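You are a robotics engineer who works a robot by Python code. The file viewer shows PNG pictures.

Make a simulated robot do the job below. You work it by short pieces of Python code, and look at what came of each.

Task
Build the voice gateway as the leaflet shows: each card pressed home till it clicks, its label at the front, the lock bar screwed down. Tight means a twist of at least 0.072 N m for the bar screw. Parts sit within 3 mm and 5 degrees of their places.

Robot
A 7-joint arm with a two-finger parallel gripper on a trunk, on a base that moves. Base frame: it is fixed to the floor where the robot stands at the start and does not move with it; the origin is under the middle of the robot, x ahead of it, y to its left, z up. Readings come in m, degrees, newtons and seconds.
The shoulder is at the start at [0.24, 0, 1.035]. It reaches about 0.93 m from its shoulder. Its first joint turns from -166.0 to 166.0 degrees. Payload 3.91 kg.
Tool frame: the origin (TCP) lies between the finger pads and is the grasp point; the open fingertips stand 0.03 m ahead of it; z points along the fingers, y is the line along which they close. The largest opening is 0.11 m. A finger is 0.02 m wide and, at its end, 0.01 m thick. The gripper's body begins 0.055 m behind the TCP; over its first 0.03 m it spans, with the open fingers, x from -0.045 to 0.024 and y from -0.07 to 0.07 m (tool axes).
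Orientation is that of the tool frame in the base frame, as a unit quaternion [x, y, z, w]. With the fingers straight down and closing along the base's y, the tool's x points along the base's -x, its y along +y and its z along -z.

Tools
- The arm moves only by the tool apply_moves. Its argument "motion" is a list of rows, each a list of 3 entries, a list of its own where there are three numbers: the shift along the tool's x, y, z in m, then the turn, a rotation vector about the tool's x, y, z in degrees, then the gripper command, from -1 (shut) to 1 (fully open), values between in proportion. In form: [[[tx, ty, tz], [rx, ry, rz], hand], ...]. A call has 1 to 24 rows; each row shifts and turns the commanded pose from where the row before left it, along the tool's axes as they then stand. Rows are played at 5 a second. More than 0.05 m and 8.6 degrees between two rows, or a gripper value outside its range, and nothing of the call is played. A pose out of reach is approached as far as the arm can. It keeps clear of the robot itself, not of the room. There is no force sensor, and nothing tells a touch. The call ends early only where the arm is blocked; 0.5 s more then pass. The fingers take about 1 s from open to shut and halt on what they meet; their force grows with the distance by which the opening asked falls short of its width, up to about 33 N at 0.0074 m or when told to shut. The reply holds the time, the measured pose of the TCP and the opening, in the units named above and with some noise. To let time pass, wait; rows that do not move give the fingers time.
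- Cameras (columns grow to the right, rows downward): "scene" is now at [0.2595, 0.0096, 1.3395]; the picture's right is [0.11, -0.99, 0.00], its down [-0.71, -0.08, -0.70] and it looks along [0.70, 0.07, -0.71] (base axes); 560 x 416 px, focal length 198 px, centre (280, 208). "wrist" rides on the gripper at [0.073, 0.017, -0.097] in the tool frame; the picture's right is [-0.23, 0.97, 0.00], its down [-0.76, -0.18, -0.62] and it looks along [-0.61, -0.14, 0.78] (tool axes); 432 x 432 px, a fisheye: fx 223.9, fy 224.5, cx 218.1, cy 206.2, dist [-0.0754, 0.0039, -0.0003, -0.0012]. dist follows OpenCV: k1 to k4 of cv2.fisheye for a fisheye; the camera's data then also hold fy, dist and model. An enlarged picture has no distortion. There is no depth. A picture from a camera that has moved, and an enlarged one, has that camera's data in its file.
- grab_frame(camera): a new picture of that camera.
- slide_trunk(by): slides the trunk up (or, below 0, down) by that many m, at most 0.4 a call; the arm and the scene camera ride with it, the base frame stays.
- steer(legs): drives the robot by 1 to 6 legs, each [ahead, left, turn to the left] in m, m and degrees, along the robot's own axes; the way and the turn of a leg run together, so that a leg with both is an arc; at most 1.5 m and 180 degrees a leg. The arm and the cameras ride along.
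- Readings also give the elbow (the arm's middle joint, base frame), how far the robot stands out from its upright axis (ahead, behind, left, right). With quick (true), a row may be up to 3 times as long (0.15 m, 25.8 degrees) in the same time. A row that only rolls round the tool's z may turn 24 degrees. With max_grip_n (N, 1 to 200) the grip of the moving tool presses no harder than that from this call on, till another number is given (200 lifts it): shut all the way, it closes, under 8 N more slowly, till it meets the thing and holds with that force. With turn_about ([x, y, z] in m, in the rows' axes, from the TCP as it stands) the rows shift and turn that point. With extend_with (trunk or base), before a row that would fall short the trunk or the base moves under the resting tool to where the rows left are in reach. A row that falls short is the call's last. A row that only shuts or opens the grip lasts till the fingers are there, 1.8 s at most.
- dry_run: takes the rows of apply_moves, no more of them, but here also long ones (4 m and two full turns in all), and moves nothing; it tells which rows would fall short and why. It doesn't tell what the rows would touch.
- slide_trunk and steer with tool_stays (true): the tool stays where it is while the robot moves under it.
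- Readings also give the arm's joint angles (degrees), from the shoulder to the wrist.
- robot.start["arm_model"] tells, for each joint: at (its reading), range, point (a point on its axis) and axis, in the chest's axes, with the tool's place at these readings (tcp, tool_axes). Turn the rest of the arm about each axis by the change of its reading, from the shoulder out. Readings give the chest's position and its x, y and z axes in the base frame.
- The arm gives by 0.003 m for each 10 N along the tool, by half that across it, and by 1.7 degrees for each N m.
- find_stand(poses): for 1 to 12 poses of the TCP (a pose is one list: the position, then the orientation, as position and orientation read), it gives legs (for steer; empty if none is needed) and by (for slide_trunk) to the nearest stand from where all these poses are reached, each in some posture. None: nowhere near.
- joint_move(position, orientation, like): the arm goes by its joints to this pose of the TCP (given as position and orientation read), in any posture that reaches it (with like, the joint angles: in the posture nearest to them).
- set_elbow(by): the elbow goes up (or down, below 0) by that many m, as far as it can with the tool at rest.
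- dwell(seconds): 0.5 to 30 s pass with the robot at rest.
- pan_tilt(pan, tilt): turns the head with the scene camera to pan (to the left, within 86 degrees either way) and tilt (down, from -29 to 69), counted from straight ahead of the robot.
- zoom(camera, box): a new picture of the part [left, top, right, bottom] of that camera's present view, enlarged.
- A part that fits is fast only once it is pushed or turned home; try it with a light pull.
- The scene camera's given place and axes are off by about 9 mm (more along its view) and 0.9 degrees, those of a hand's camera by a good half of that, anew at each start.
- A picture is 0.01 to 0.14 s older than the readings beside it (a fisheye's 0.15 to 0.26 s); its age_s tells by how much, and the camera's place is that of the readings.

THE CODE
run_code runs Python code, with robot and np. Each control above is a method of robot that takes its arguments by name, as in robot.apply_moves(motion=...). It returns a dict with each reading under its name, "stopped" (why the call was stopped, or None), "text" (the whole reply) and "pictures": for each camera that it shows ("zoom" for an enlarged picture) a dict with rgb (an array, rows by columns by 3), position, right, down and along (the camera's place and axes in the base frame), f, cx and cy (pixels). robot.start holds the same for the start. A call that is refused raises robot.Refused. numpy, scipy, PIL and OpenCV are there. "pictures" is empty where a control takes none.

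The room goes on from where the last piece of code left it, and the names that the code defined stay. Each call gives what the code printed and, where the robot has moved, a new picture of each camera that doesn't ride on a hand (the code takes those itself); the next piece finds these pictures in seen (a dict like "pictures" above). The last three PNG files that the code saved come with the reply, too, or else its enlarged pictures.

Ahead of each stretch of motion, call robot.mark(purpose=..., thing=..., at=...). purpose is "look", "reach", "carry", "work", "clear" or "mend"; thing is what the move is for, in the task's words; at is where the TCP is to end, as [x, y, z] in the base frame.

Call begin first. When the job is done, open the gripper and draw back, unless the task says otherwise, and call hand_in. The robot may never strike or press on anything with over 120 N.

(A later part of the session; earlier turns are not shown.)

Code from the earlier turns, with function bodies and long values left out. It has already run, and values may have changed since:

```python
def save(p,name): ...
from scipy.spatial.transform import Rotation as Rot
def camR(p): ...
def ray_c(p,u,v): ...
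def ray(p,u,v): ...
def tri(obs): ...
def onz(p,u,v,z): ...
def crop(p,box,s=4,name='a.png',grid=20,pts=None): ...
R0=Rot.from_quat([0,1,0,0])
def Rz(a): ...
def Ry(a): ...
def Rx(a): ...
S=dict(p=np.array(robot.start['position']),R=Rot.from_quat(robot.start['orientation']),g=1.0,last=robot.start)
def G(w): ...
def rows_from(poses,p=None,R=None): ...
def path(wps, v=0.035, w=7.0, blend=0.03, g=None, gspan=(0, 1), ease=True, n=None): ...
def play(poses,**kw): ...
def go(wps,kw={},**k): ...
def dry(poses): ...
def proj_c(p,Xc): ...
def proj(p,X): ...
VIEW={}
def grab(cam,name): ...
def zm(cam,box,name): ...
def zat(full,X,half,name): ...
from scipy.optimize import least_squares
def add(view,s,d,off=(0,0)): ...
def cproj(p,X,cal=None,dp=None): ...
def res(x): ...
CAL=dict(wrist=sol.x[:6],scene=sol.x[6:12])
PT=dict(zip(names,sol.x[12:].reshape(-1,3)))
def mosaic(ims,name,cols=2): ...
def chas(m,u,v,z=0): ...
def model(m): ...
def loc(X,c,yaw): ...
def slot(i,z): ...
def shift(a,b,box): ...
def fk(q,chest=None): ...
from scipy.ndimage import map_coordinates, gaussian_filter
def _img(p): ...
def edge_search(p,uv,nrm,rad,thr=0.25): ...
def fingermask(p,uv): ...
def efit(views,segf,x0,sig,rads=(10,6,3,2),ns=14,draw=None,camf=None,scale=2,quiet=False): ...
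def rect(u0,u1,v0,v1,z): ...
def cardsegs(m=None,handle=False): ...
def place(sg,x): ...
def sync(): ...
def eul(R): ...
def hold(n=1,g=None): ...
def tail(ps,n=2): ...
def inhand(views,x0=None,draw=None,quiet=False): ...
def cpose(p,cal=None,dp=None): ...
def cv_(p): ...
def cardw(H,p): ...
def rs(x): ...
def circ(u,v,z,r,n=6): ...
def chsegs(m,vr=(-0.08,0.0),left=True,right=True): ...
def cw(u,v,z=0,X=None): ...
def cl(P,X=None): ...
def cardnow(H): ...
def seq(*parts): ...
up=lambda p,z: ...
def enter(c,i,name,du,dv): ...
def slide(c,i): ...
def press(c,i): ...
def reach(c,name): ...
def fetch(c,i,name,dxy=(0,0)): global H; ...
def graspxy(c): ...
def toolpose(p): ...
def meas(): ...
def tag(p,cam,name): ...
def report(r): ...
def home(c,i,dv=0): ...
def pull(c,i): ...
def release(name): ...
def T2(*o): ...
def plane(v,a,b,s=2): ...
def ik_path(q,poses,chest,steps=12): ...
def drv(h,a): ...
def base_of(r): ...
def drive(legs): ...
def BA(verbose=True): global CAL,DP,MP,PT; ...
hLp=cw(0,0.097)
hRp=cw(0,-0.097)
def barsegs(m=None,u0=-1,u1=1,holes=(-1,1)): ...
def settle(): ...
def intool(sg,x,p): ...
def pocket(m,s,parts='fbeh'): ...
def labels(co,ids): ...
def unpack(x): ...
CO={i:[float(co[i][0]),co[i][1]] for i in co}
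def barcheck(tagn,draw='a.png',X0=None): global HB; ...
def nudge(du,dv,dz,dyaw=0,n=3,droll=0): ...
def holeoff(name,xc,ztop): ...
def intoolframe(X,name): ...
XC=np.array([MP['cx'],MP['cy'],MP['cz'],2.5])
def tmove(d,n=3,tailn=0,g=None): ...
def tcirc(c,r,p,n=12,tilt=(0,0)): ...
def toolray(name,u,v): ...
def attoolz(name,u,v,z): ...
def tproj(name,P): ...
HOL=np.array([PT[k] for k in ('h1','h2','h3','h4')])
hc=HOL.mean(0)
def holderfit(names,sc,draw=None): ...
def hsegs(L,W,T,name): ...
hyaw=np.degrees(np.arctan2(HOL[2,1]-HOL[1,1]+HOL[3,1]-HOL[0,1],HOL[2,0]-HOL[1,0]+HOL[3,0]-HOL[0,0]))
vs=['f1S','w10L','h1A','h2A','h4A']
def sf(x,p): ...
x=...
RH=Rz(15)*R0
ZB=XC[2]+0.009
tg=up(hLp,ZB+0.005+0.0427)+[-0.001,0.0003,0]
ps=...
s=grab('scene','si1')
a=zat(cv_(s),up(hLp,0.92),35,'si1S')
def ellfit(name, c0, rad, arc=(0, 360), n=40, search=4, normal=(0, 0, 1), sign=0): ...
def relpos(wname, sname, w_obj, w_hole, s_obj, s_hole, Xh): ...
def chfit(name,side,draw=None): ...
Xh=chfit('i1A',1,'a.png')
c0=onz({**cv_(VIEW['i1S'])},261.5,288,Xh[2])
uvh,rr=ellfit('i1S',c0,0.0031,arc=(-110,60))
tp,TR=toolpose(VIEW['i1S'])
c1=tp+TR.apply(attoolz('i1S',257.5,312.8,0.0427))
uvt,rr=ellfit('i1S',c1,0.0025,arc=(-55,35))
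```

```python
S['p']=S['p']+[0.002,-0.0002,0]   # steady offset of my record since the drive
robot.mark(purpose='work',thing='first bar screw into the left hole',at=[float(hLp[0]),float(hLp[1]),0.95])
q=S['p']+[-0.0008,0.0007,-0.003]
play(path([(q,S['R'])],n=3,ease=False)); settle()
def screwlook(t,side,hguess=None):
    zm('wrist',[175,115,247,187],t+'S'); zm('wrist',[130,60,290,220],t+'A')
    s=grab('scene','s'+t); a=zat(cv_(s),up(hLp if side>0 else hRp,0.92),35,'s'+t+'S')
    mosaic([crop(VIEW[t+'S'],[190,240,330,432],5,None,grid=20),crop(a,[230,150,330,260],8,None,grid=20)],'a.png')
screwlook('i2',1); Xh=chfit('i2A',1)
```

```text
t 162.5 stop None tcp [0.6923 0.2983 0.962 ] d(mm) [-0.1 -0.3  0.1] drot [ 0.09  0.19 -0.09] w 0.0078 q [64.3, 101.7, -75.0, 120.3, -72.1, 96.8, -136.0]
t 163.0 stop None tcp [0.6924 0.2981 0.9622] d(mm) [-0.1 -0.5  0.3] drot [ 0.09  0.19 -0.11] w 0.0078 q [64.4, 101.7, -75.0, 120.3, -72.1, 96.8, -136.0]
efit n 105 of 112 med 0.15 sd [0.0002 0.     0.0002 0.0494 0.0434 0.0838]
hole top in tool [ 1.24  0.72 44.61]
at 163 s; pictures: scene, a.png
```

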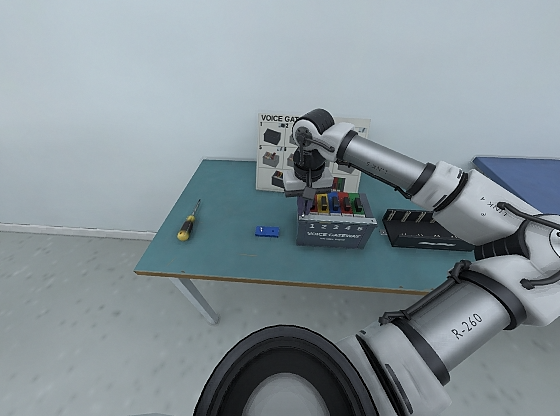

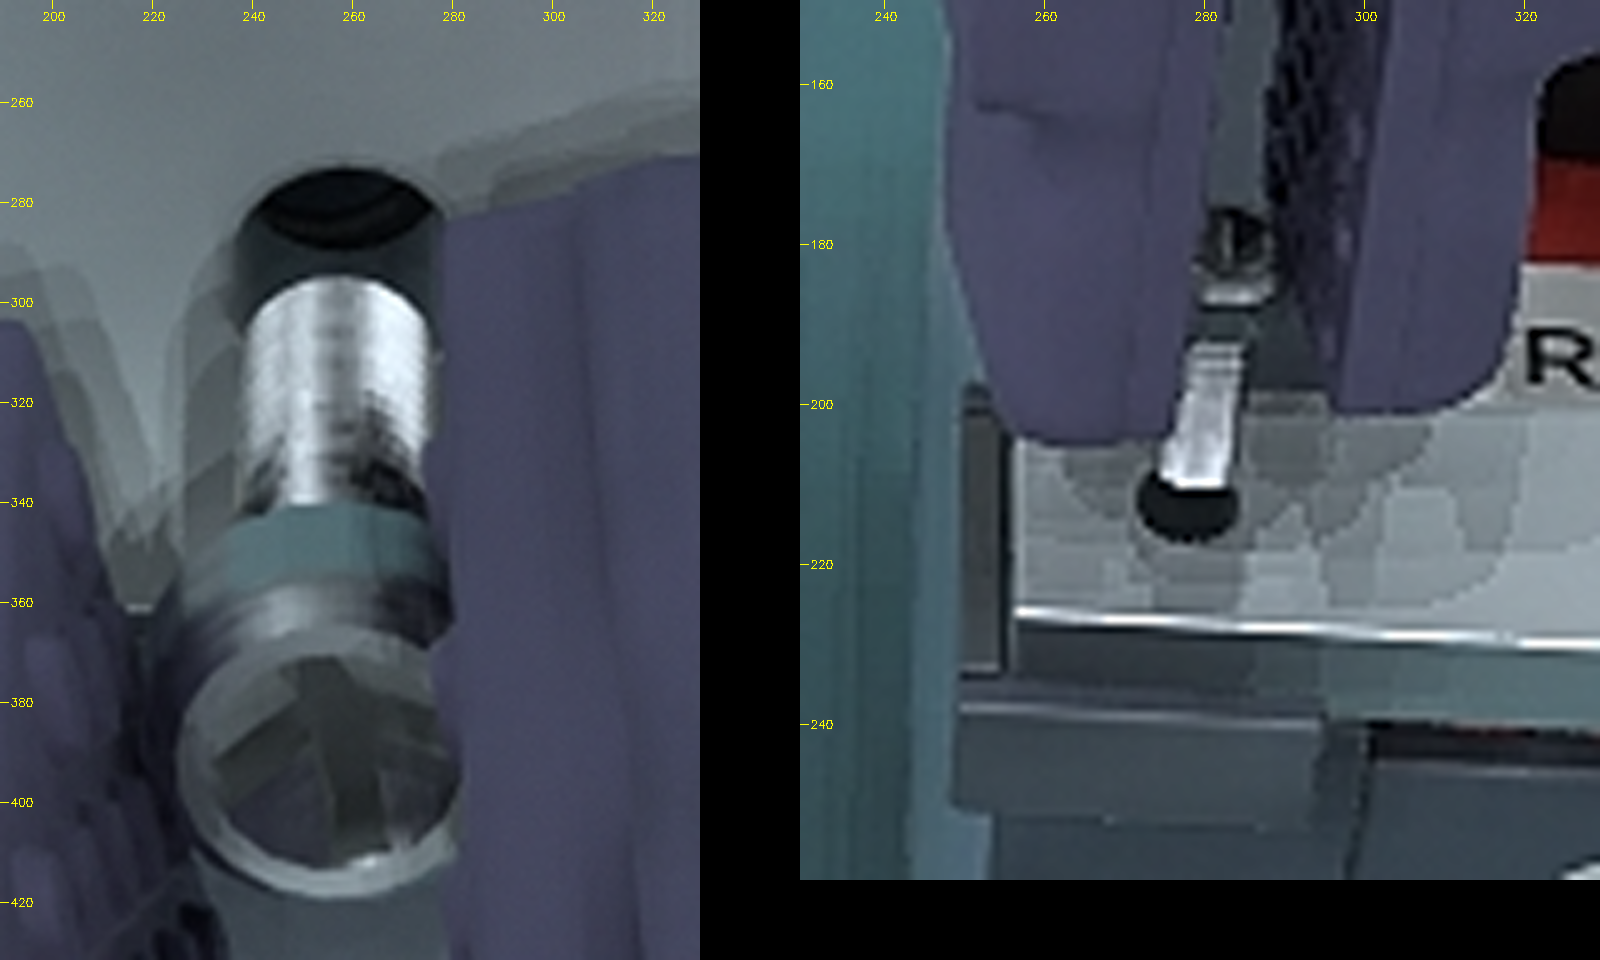

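```python
c0=onz({**cv_(VIEW['i2S'])},258.5,294.8,Xh[2]); uvh,rr=ellfit('i2S',c0,0.0031,arc=(-110,50)); print(uvh,rr)
a=VIEW['si2S']; g=np.asarray(a['rgb'],float).mean(2); print(np.round(g[203:220,272:287]).astype(int))
uvs,rr=ellfit('si2S',onz(cv_(a),278,213.3,Xh[2]),0.0031,arc=(70,290),search=3); print(uvs,rr)
tp,TR=toolpose(VIEW['i2S'])
def two(w_obj,s_obj):
    import io,contextlib
    with contextlib.redirect_stdout(io.StringIO()): d=relpos('i2S','si2S',w_obj,uvh,s_obj,uvs,Xh)
    print((d*1000).round(2),'tool',(TR.inv().apply(Xh+d-tp)*1000).round(2))
two((257.1,312),(279.2,206.6)); two((256.3,392.5),(283.5,179.3)); two((277.8,283),(276,204))
two((195.5,304),(296,200.6))
```

```text
[258.3945 293.6905] 0.0028551116630142056
[[ 72  72  73  69  43 166 177 153 157 156 167 191  75  91 104]
 [ 63  63  57  48 107 152 167 160 175 190 166 187  66  98  98]
 [ 72  87  71 110 188 168 188 160 175 201 195 204  66 100  92]
 [ 95  82  69 133 189 199 190 163 178 197 217 188  54 109  87]
 [ 88  98  68 133 189 216 189 173 189 222 238 175  52 115  94]
 [113 108  68 174 203 237 181 168 188 225 230 120  85 106 114]
 [101  44  11 203 235 241 197 206 213 236 221 102  98  98 105]
 [ 69  23  18   8  96 255 254 244 254 255 217  86 105 110 111]
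 [ 36  26  28  21   7  21  11  10  11  14   9  11  58 111 107]
 [ 29  28  26  27  27  22  21  20  20  23  23  29  38 115 105]
 [ 24  26  29  28  30  27  25  26  26  24  26  35  40 115 105]
 [ 75  17  27  27  29  27  27  26  27  24  29  31  51 102 104]
 [120   8  18  26  27  28  27  25  26  25  24  23  71 111 101]
 [107 125  39  12  16  19  21  19  19  15  14  82  98 104  94]
 [103 111 115  97  32  49   3  58  26  72  94  99 105 101  97]
 [ 94 102 104 125 128 130 122 110  94  93  91  87  98  91  88]
 [ 92  96 116 117 111 113 113 114 117 118 119 117 112 131 161]]
[277.9179 212.614 ] 0.003003979951036143
[ 0.64 -0.22  3.68] tool [ 0.69  0.35 40.93]
[ 0.43 -0.57 23.09] tool [ 1.04  0.11 21.51]
[-9.95  1.74 16.95] tool [10.45  5.   27.69]
[-7.91 -7.35 18.24] tool [10.83 -4.3  26.37]
at 163 s; pictures: none, as the robot has not moved
```

```python
q=S['p']+[-0.0007,0.0002,-0.0032]
play(path([(q,S['R'])],n=3,ease=False)); settle()
screwlook('i3',1)
```

```text
t 163.8 stop None tcp [0.6925 0.2982 0.9598] d(mm) [ 0.7 -0.5  1.1] drot [-0.01  0.18 -0.08] w 0.0078 q [64.3, 101.5, -75.3, 120.6, -72.3, 96.5, -135.8]
t 164.3 stop None tcp [0.6925 0.2982 0.9598] d(mm) [ 0.7 -0.5  1.1] drot [-0.01  0.18 -0.08] w 0.0078 q [64.3, 101.5, -75.3, 120.6, -72.3, 96.5, -135.8]
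at 164 s; pictures: scene, a.png
```

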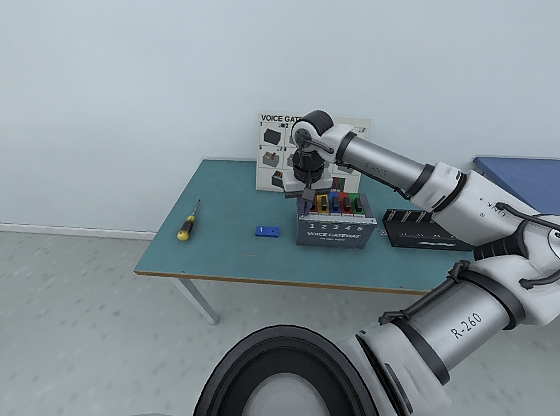

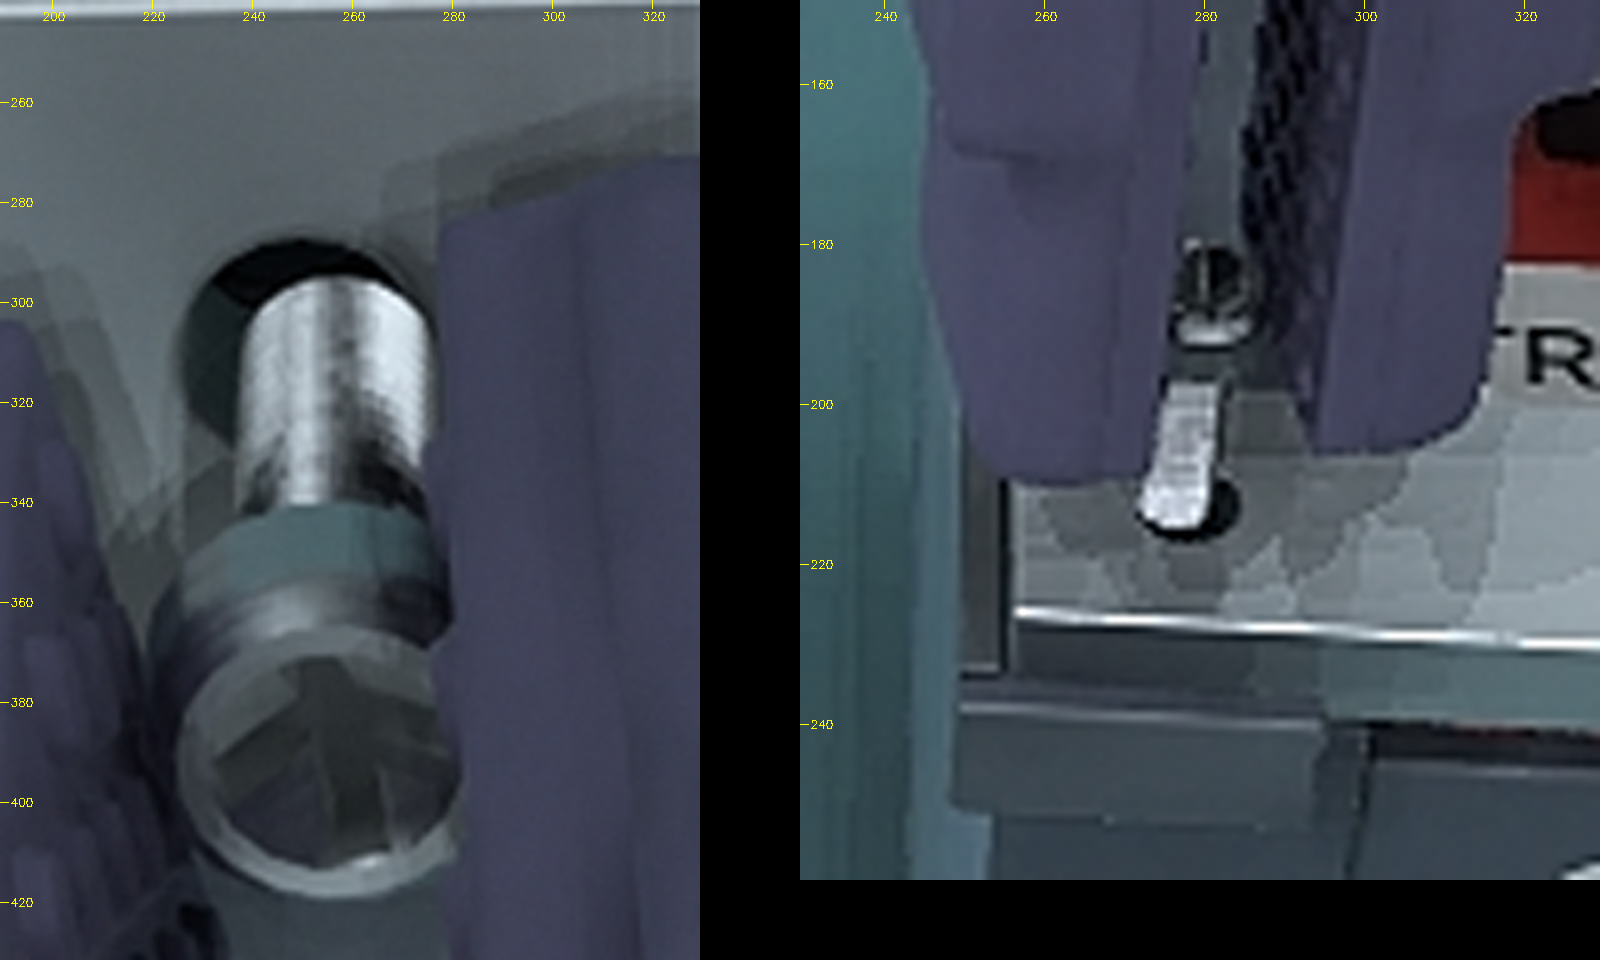

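```python
q=S['p']+[0.0001,-0.0008,0]
play([(q+[0,0,z],S['R'],-1.0) for z in (0,-0.0005,-0.0015,-0.003)]); settle()
screwlook('i4',1)
```

```text
t 165.4 stop None tcp [0.6932 0.2984 0.9544] d(mm) [ 1.3  0.5 -1.3] drot [ 0.01  0.23 -0.17] w 0.0078 q [64.4, 101.3, -75.7, 120.8, -72.7, 96.3, -135.8]
t 165.9 stop None tcp [0.6932 0.2985 0.9543] d(mm) [ 1.3  0.6 -1.4] drot [ 0.01  0.22 -0.16] w 0.0078 q [64.4, 101.3, -75.7, 120.8, -72.8, 96.3, -135.8]
at 166 s; pictures: scene, a.png
```

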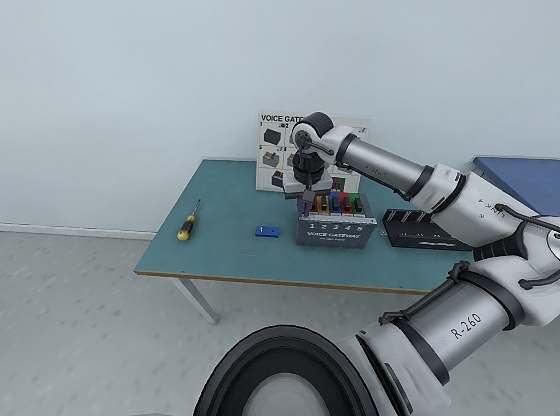

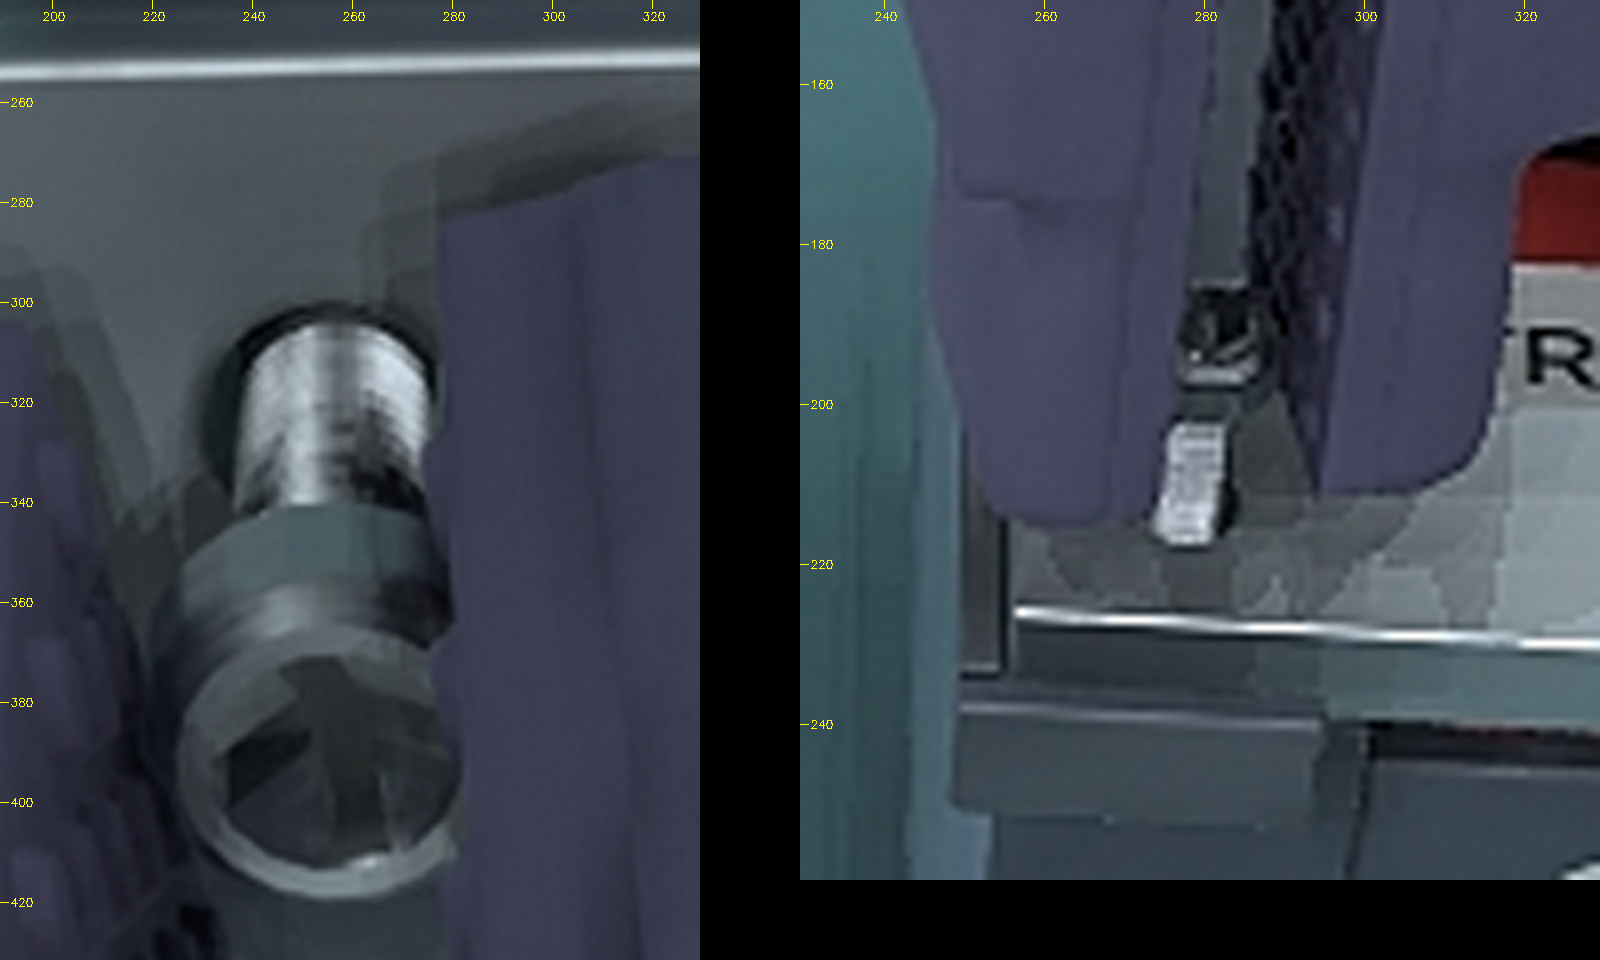

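```python
def baredge(name,u=(150,190)):
    g=np.asarray(VIEW[name]['rgb'],float).mean(2)[:,u[0]:u[1]].mean(1); i=200+np.argmax((g-gaussian_filter(g,6))[200:330]); w=np.clip(g[i-3:i+4]-g[i-3:i+4].min(),0,None); return float((np.arange(i-3,i+4)*w).sum()/w.sum())
print([round(baredge(n+'S'),1) for n in ('i1','i2','i3','i4')])
q=S['p']+[0.0001,-0.0002,0]
play([(q+[0,0,-z],S['R'],-1.0) for z in (0.0012,0.0024,0.0036,0.0048,0.006,0.007)]); settle()
screwlook('i5',1); print(baredge('i5S')); [chfit(n+'A',1) for n in ('i3','i4','i5')]
```

```text
[223.0, 228.0, 241.9, 254.5]
t 167.3 stop None tcp [0.6917 0.2984 0.95  ] d(mm) [-0.3  0.6  1.3] drot [ 0.03  0.21 -0.15] w 0.0079 q [64.5, 100.8, -76.4, 121.3, -73.5, 95.9, -135.7]
t 167.8 stop None tcp [0.6918 0.2984 0.9501] d(mm) [-0.2  0.6  1.4] drot [ 0.08  0.22 -0.16] w 0.0078 q [64.6, 100.8, -76.3, 121.3, -73.5, 95.9, -135.7]
284.4059247594912
efit n 101 of 112 med 0.19 sd [0.0002 0.0001 0.0002 0.0491 0.0448 0.0888]
hole top in tool [ 0.99 -0.5  41.78]
efit n 94 of 112 med 0.18 sd [0.0002 0.0001 0.0002 0.0555 0.0448 0.0869]
hole top in tool [ 0.89  0.12 38.22]
efit n 90 of 112 med 0.15 sd [0.0002 0.0001 0.0002 0.0709 0.0439 0.0875]
hole top in tool [ 0.1   0.2  31.96]
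at 168 s; pictures: scene, a.png
```

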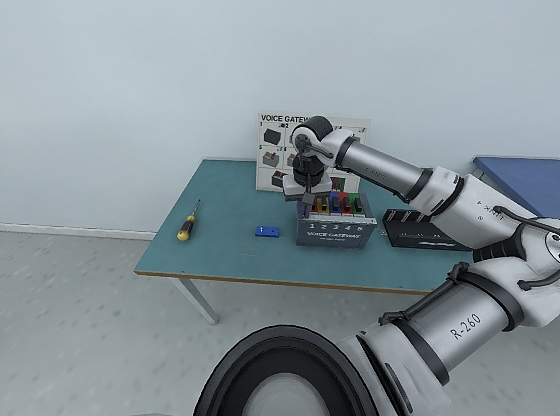

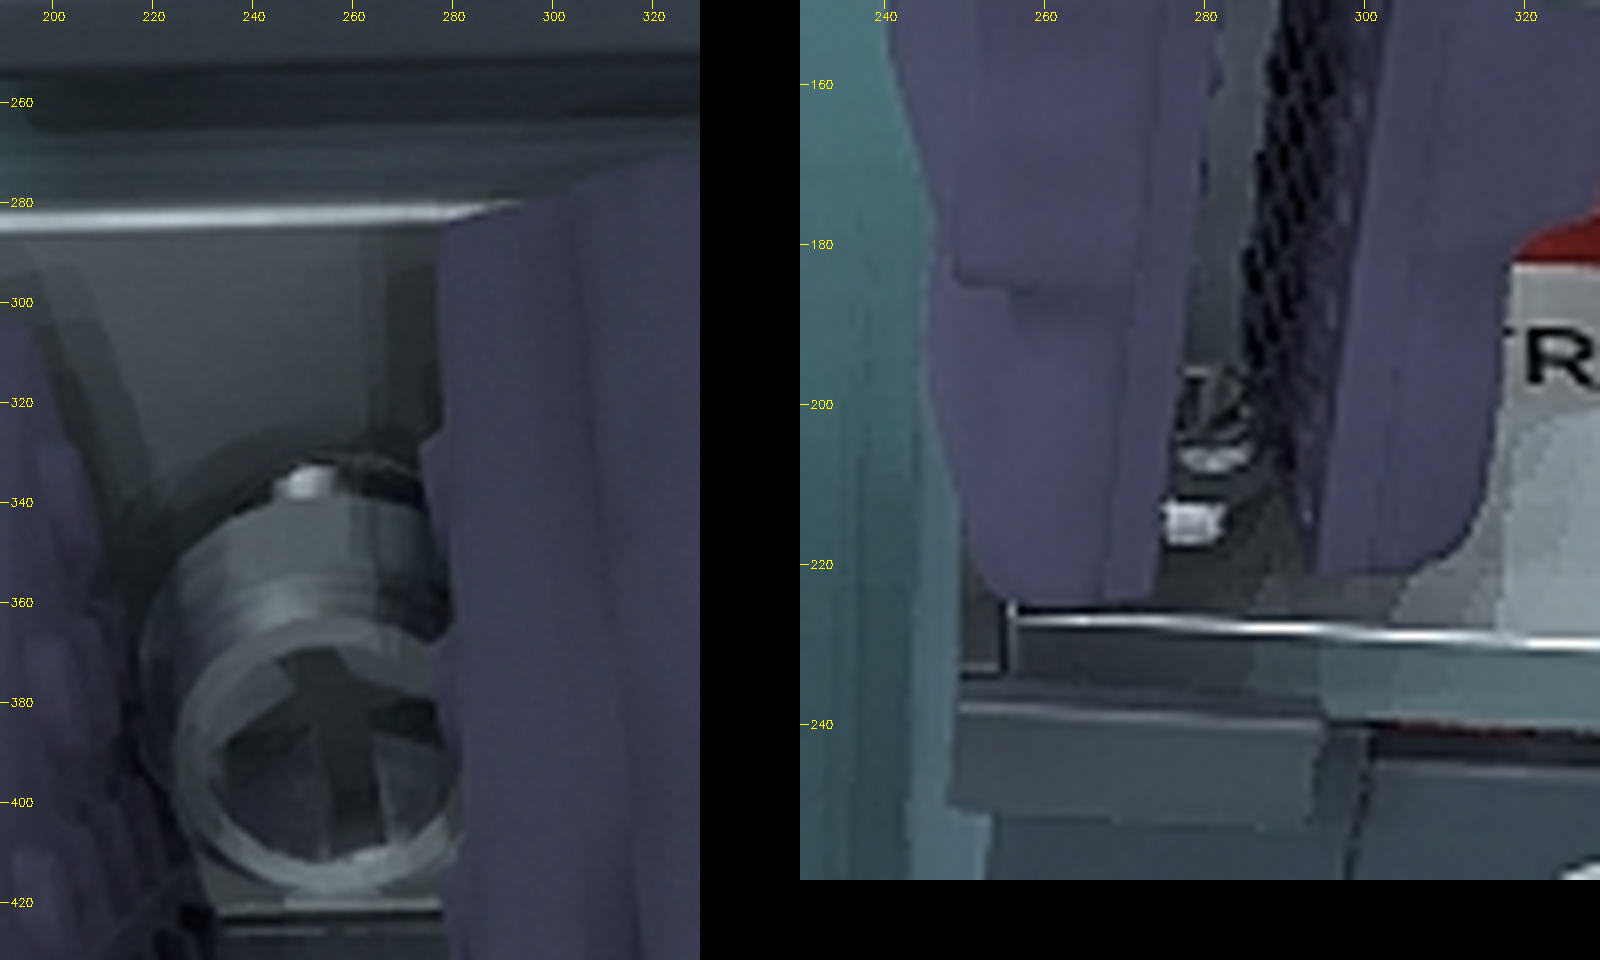

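```python
q=S['p'].copy()
play([(q+[0,0,-z],S['R'],-1.0) for z in (0.001,0.002)]); settle()
screwlook('i6',1); print(baredge('i6S')); chfit('i6A',1); print(shift(VIEW['i5S'],VIEW['i6S'],[228,366,276,416]))
```

```text
t 168.3 stop None tcp [0.6928 0.2975 0.9485] d(mm) [ 0.8 -0.2  1.9] drot [ 0.05  0.04 -0.22] w 0.0078 q [64.5, 100.7, -76.5, 121.3, -73.7, 95.8, -135.7]
t 168.8 stop None tcp [0.6928 0.2976 0.9486] d(mm) [ 0.8 -0.2  1.9] drot [ 0.07  0.03 -0.21] w 0.0078 q [64.5, 100.7, -76.5, 121.3, -73.7, 95.8, -135.7]
287.3611562877079
efit n 90 of 112 med 0.2 sd [0.0002 0.0001 0.0002 0.0737 0.0446 0.0898]
hole top in tool [ 0.19  0.51 30.97]
(array([ 0.3029, -0.021 ], dtype=float32), 0.9852970492624885)
at 169 s; pictures: scene, a.png
```

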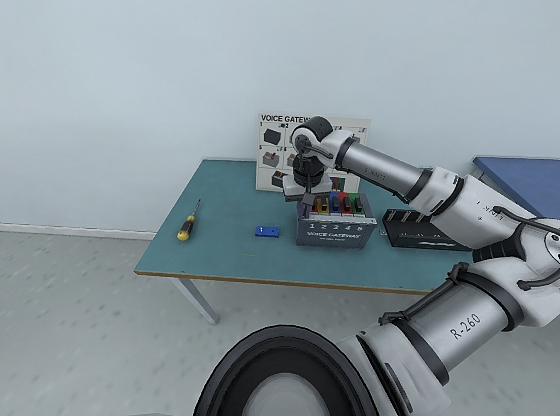

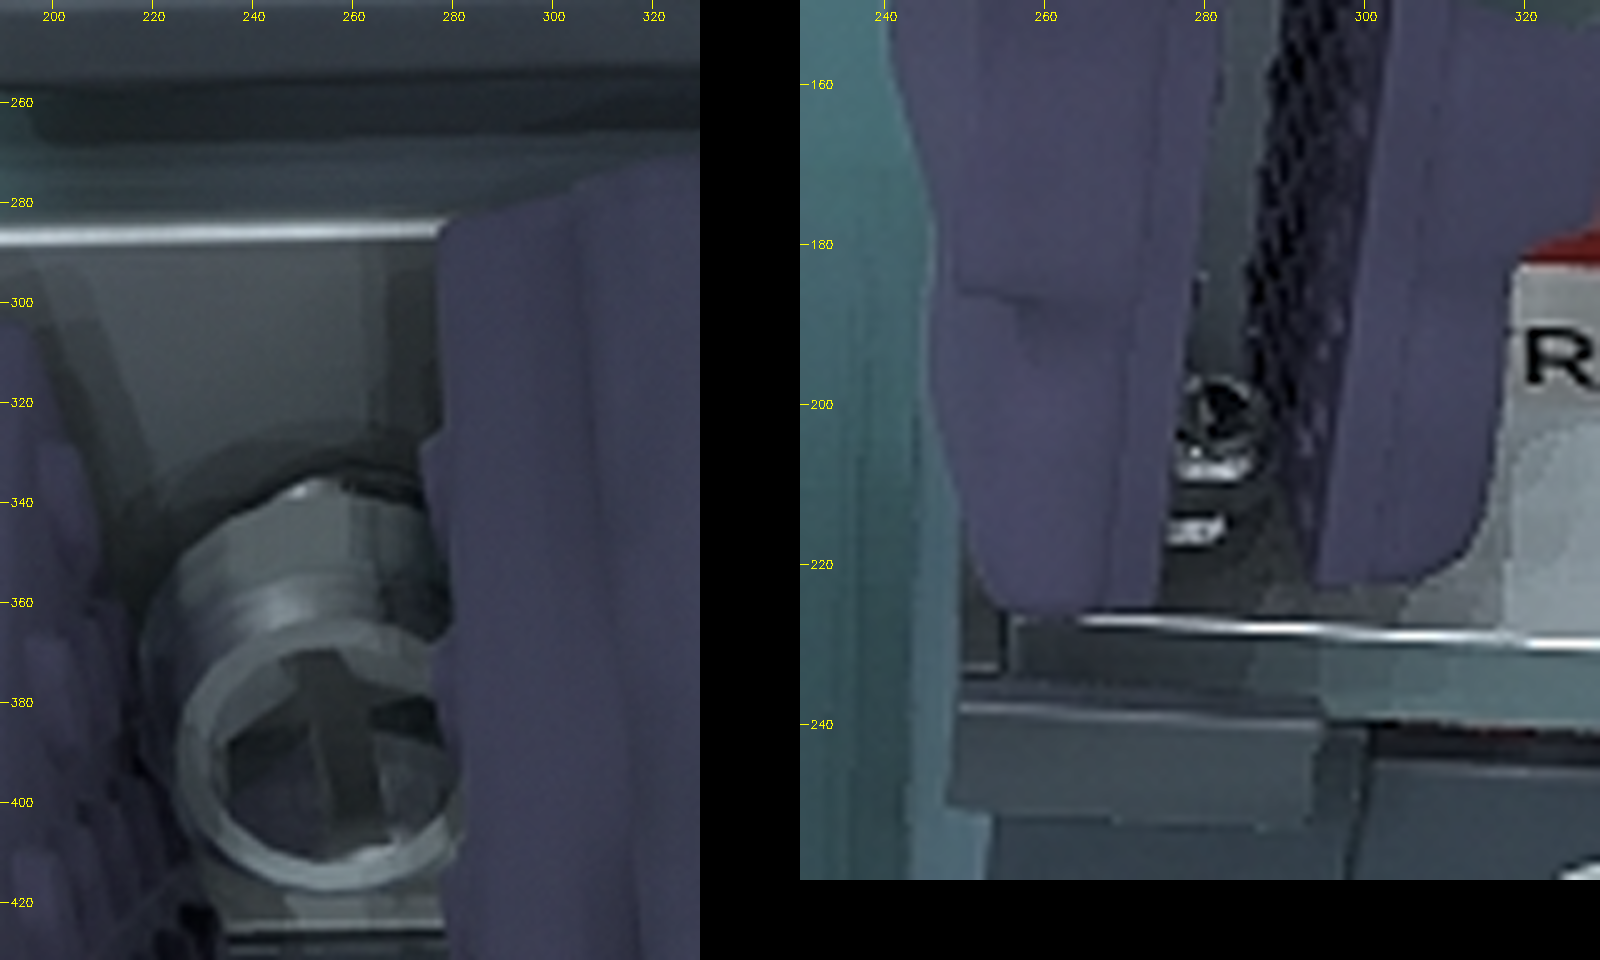

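```python
robot.mark(purpose='work',thing='first bar screw',at=[float(v) for v in S['p']])
def roll(deg,step=18,dz=0,g=None):
    n=int(np.ceil(abs(deg)/step)); p,R=S['p'].copy(),S['R']
    return [(p+[0,0,dz*(i+1)/n],R*Rz(deg*(i+1)/n),S['g'] if g is None else g) for i in range(n)]
r=play(roll(102,15)); settle()
screwlook('i7',1); crop(VIEW['i7A'],[0,0,432,432],2,'b.png',grid=40);
```

```text
t 170.7 stop None tcp [0.6921 0.2979 0.9487] d(mm) [0.1 0.2 2.1] drot [-0.05 -0.1  -0.04] w 0.0078 q [66.3, 108.8, -80.9, 121.5, -69.4, 87.7, -36.3]
t 171.2 stop None tcp [0.6929 0.2976 0.9488] d(mm) [ 0.9 -0.1  2.1] drot [-0.01 -0.1  -0.23] w 0.0078 q [66.3, 108.8, -80.9, 121.5, -69.3, 87.6, -36.1]
at 171 s; pictures: scene, a.png, b.png
```

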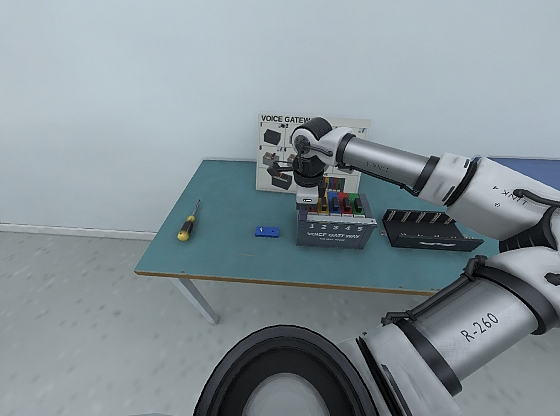

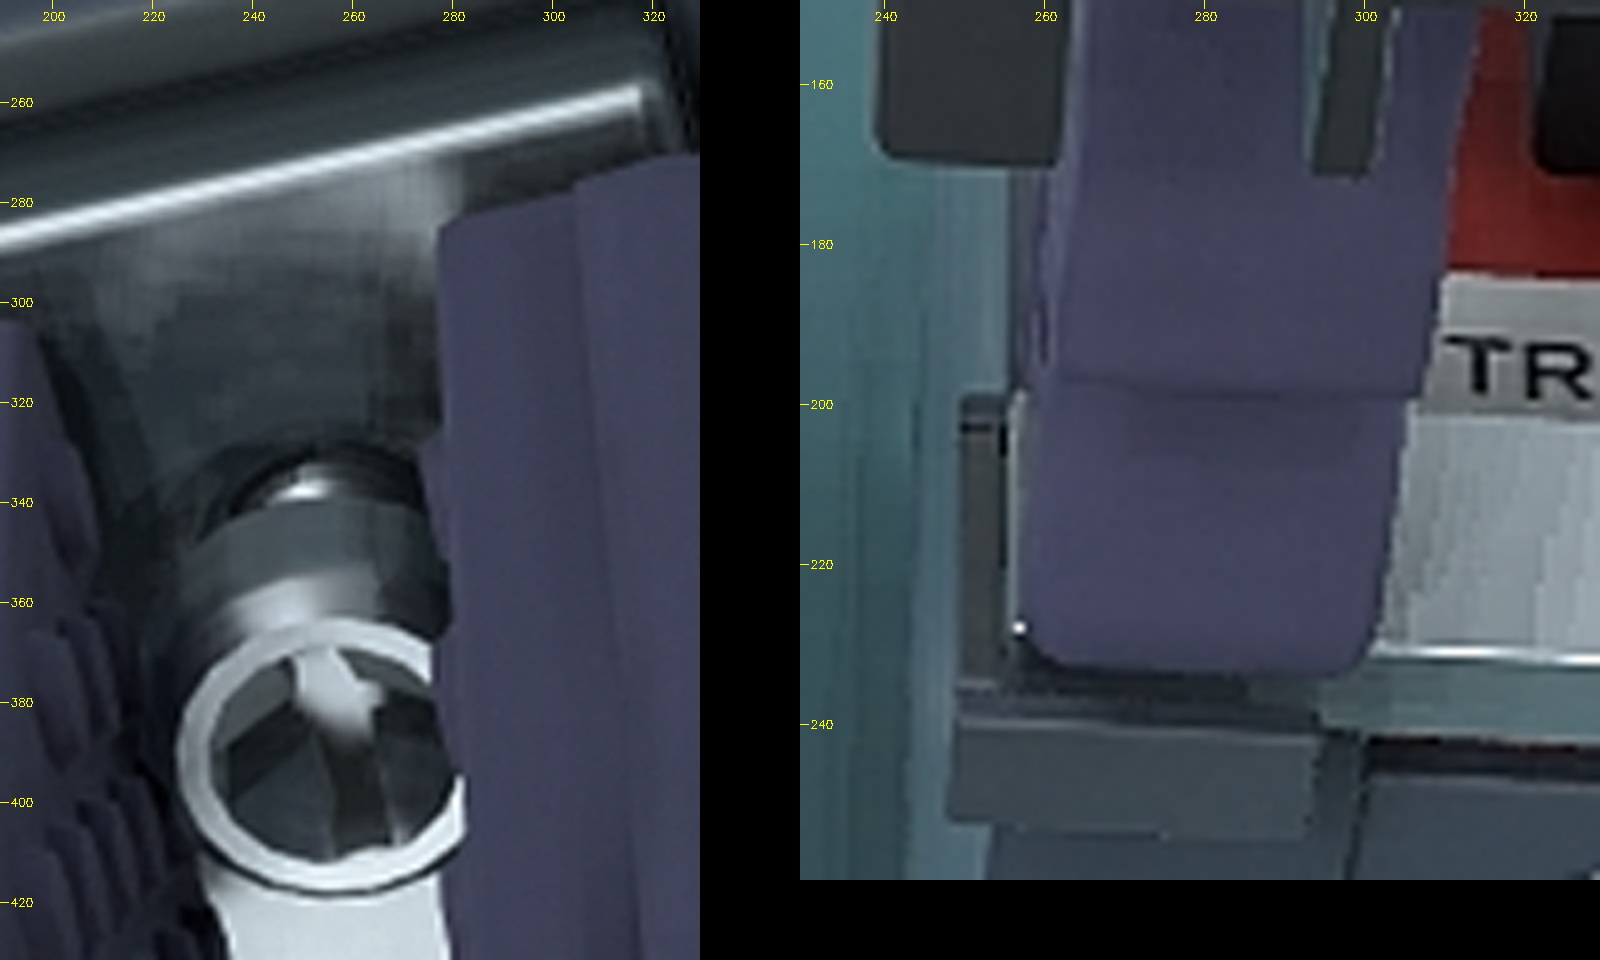

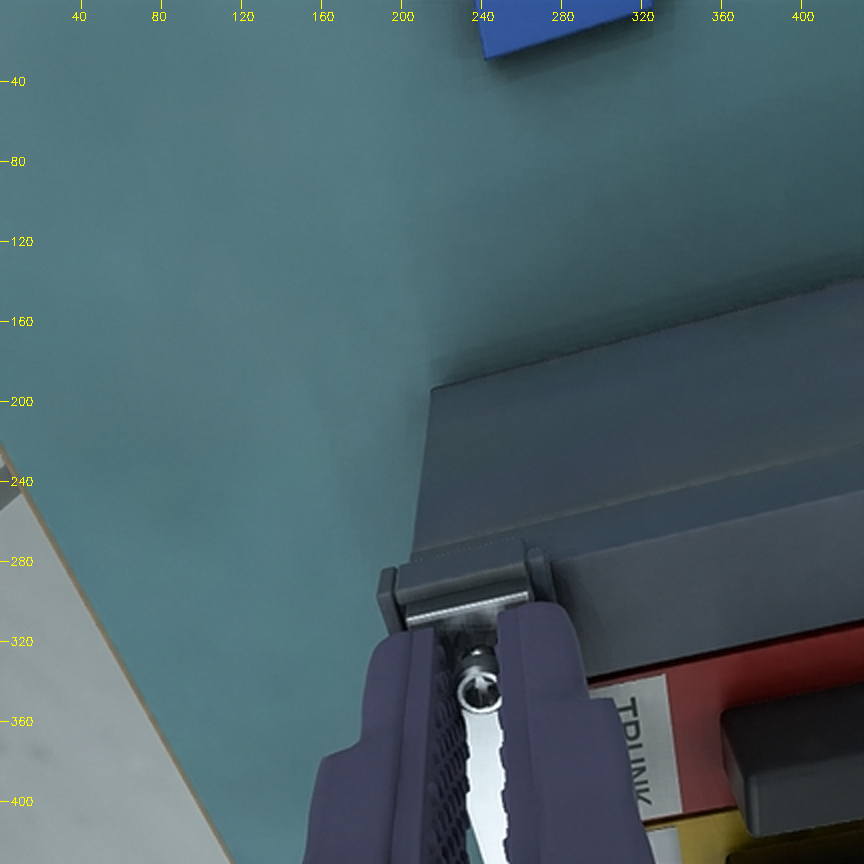

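```python
r=play(roll(190,19)); print(r['text'].split('joints allow')[1][:60] if 'joints allow' in r['text'] else ''); settle()
screwlook('i8',1); c1=crop(VIEW['i8A'],[0,0,432,432],2,None,grid=40); z8=S['m'][2]
q=S['p'].copy()
r=play([(q+[0,0,z],S['R'],-1.0) for z in (0.002,0.004,0.005)]); settle()
zm('wrist',[130,60,290,220],'i9A'); zm('wrist',[175,115,247,187],'i9S'); mosaic([c1,crop(VIEW['i9A'],[0,0,432,432],2,None,grid=40)],'b.png')
print(shift(VIEW['i8S'],VIEW['i9S'],[228,366,276,416]))
```

```text
t 173.7 stop None tcp [0.6923 0.2978 0.9478] d(mm) [0.4 0.  1.2] drot [ 0.08  0.15 -0.44] w 0.0078 q [66.3, 109.1, -81.2, 121.4, -69.1, 87.3, 153.8]
 a turn about the tool's z of: [20.0, -330.0]
trunk travel l
t 174.2 stop None tcp [0.6924 0.2977 0.9478] d(mm) [ 0.4 -0.   1.1] drot [ 0.08  0.18 -0.46] w 0.0078 q [66.3, 109.1, -81.3, 121.4, -69.0, 87.3, 153.8]
t 174.8 stop None tcp [0.6923 0.2981 0.9487] d(mm) [ 0.3  0.3 -3. ] drot [ 0.13  0.16 -0.17] w 0.0078 q [66.4, 109.2, -81.1, 121.5, -68.9, 87.3, 153.6]
t 175.3 stop None tcp [0.6924 0.2981 0.9487] d(mm) [ 0.4  0.3 -3. ] drot [ 0.11  0.15 -0.07] w 0.0078 q [66.4, 109.2, -81.1, 121.5, -69.0, 87.3, 153.5]
(array([-0.0929, -0.001 ], dtype=float32), 0.99543564447209)
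at 175 s; pictures: scene, a.png, b.png
```

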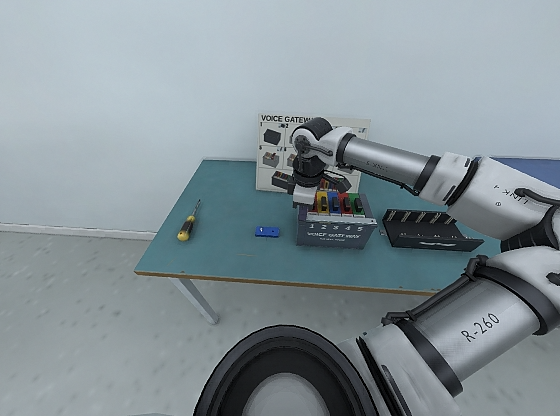

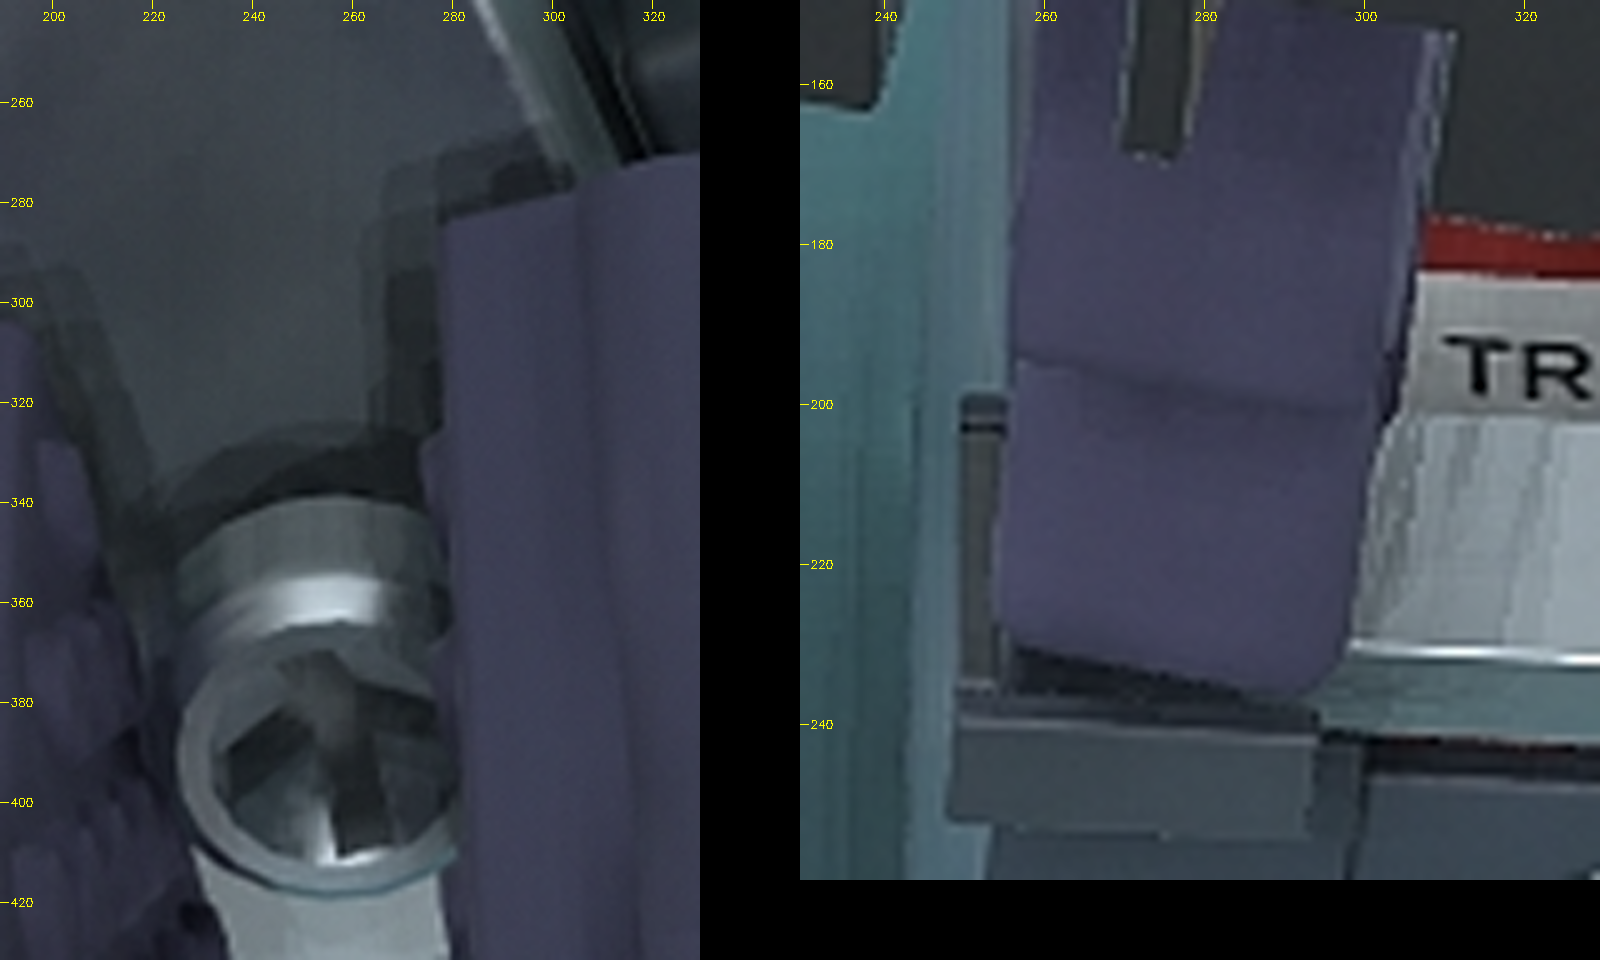

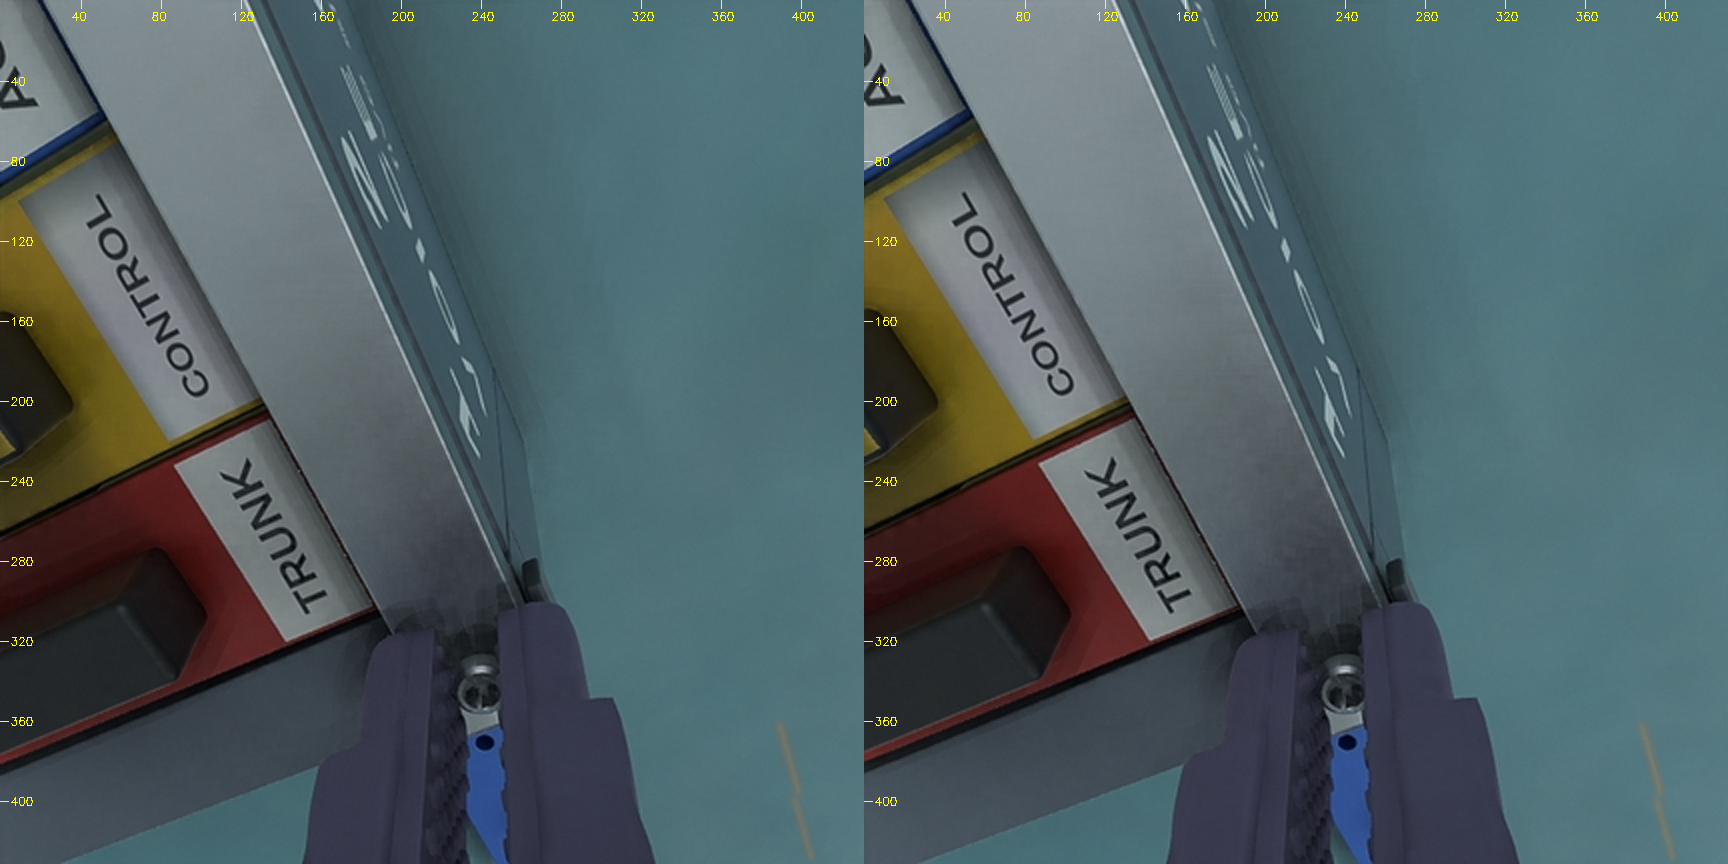

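```python
PS=np.array([S['p'][0]+0.0002,S['p'][1]+0.0001,0.9482])
def windback(P,deg):
    ps=[(P,S['R'],S['g']),(P,S['R'],G(0.016))] if np.linalg.norm(P-S['p'])>0.0015 else [(S['p'],S['R'],G(0.016))]
    St=dict(S); S['p'],S['R'],S['g']=ps[-1]; back=roll(-deg,23.5,dz=P[2]-S['p'][2]); S.update(St)
    return play(ps+back)
windback(PS,313); settle()
screwlook('j1',1); crop(VIEW['j1A'],[0,0,432,432],2,'b.png',grid=40);
```

```text
t 179.5 stop None tcp [0.6914 0.2989 0.9475] d(mm) [-0.7  1.  -0.7] drot [0.12 0.11 0.26] w 0.0158 q [63.5, 96.6, -74.3, 121.5, -75.9, 99.7, -155.8]
t 180.0 stop None tcp [0.6915 0.2989 0.9473] d(mm) [-0.7  1.1 -0.9] drot [0.11 0.11 0.13] w 0.0158 q [63.5, 96.6, -74.3, 121.5, -75.9, 99.7, -155.7]
at 180 s; pictures: scene, a.png, b.png
```

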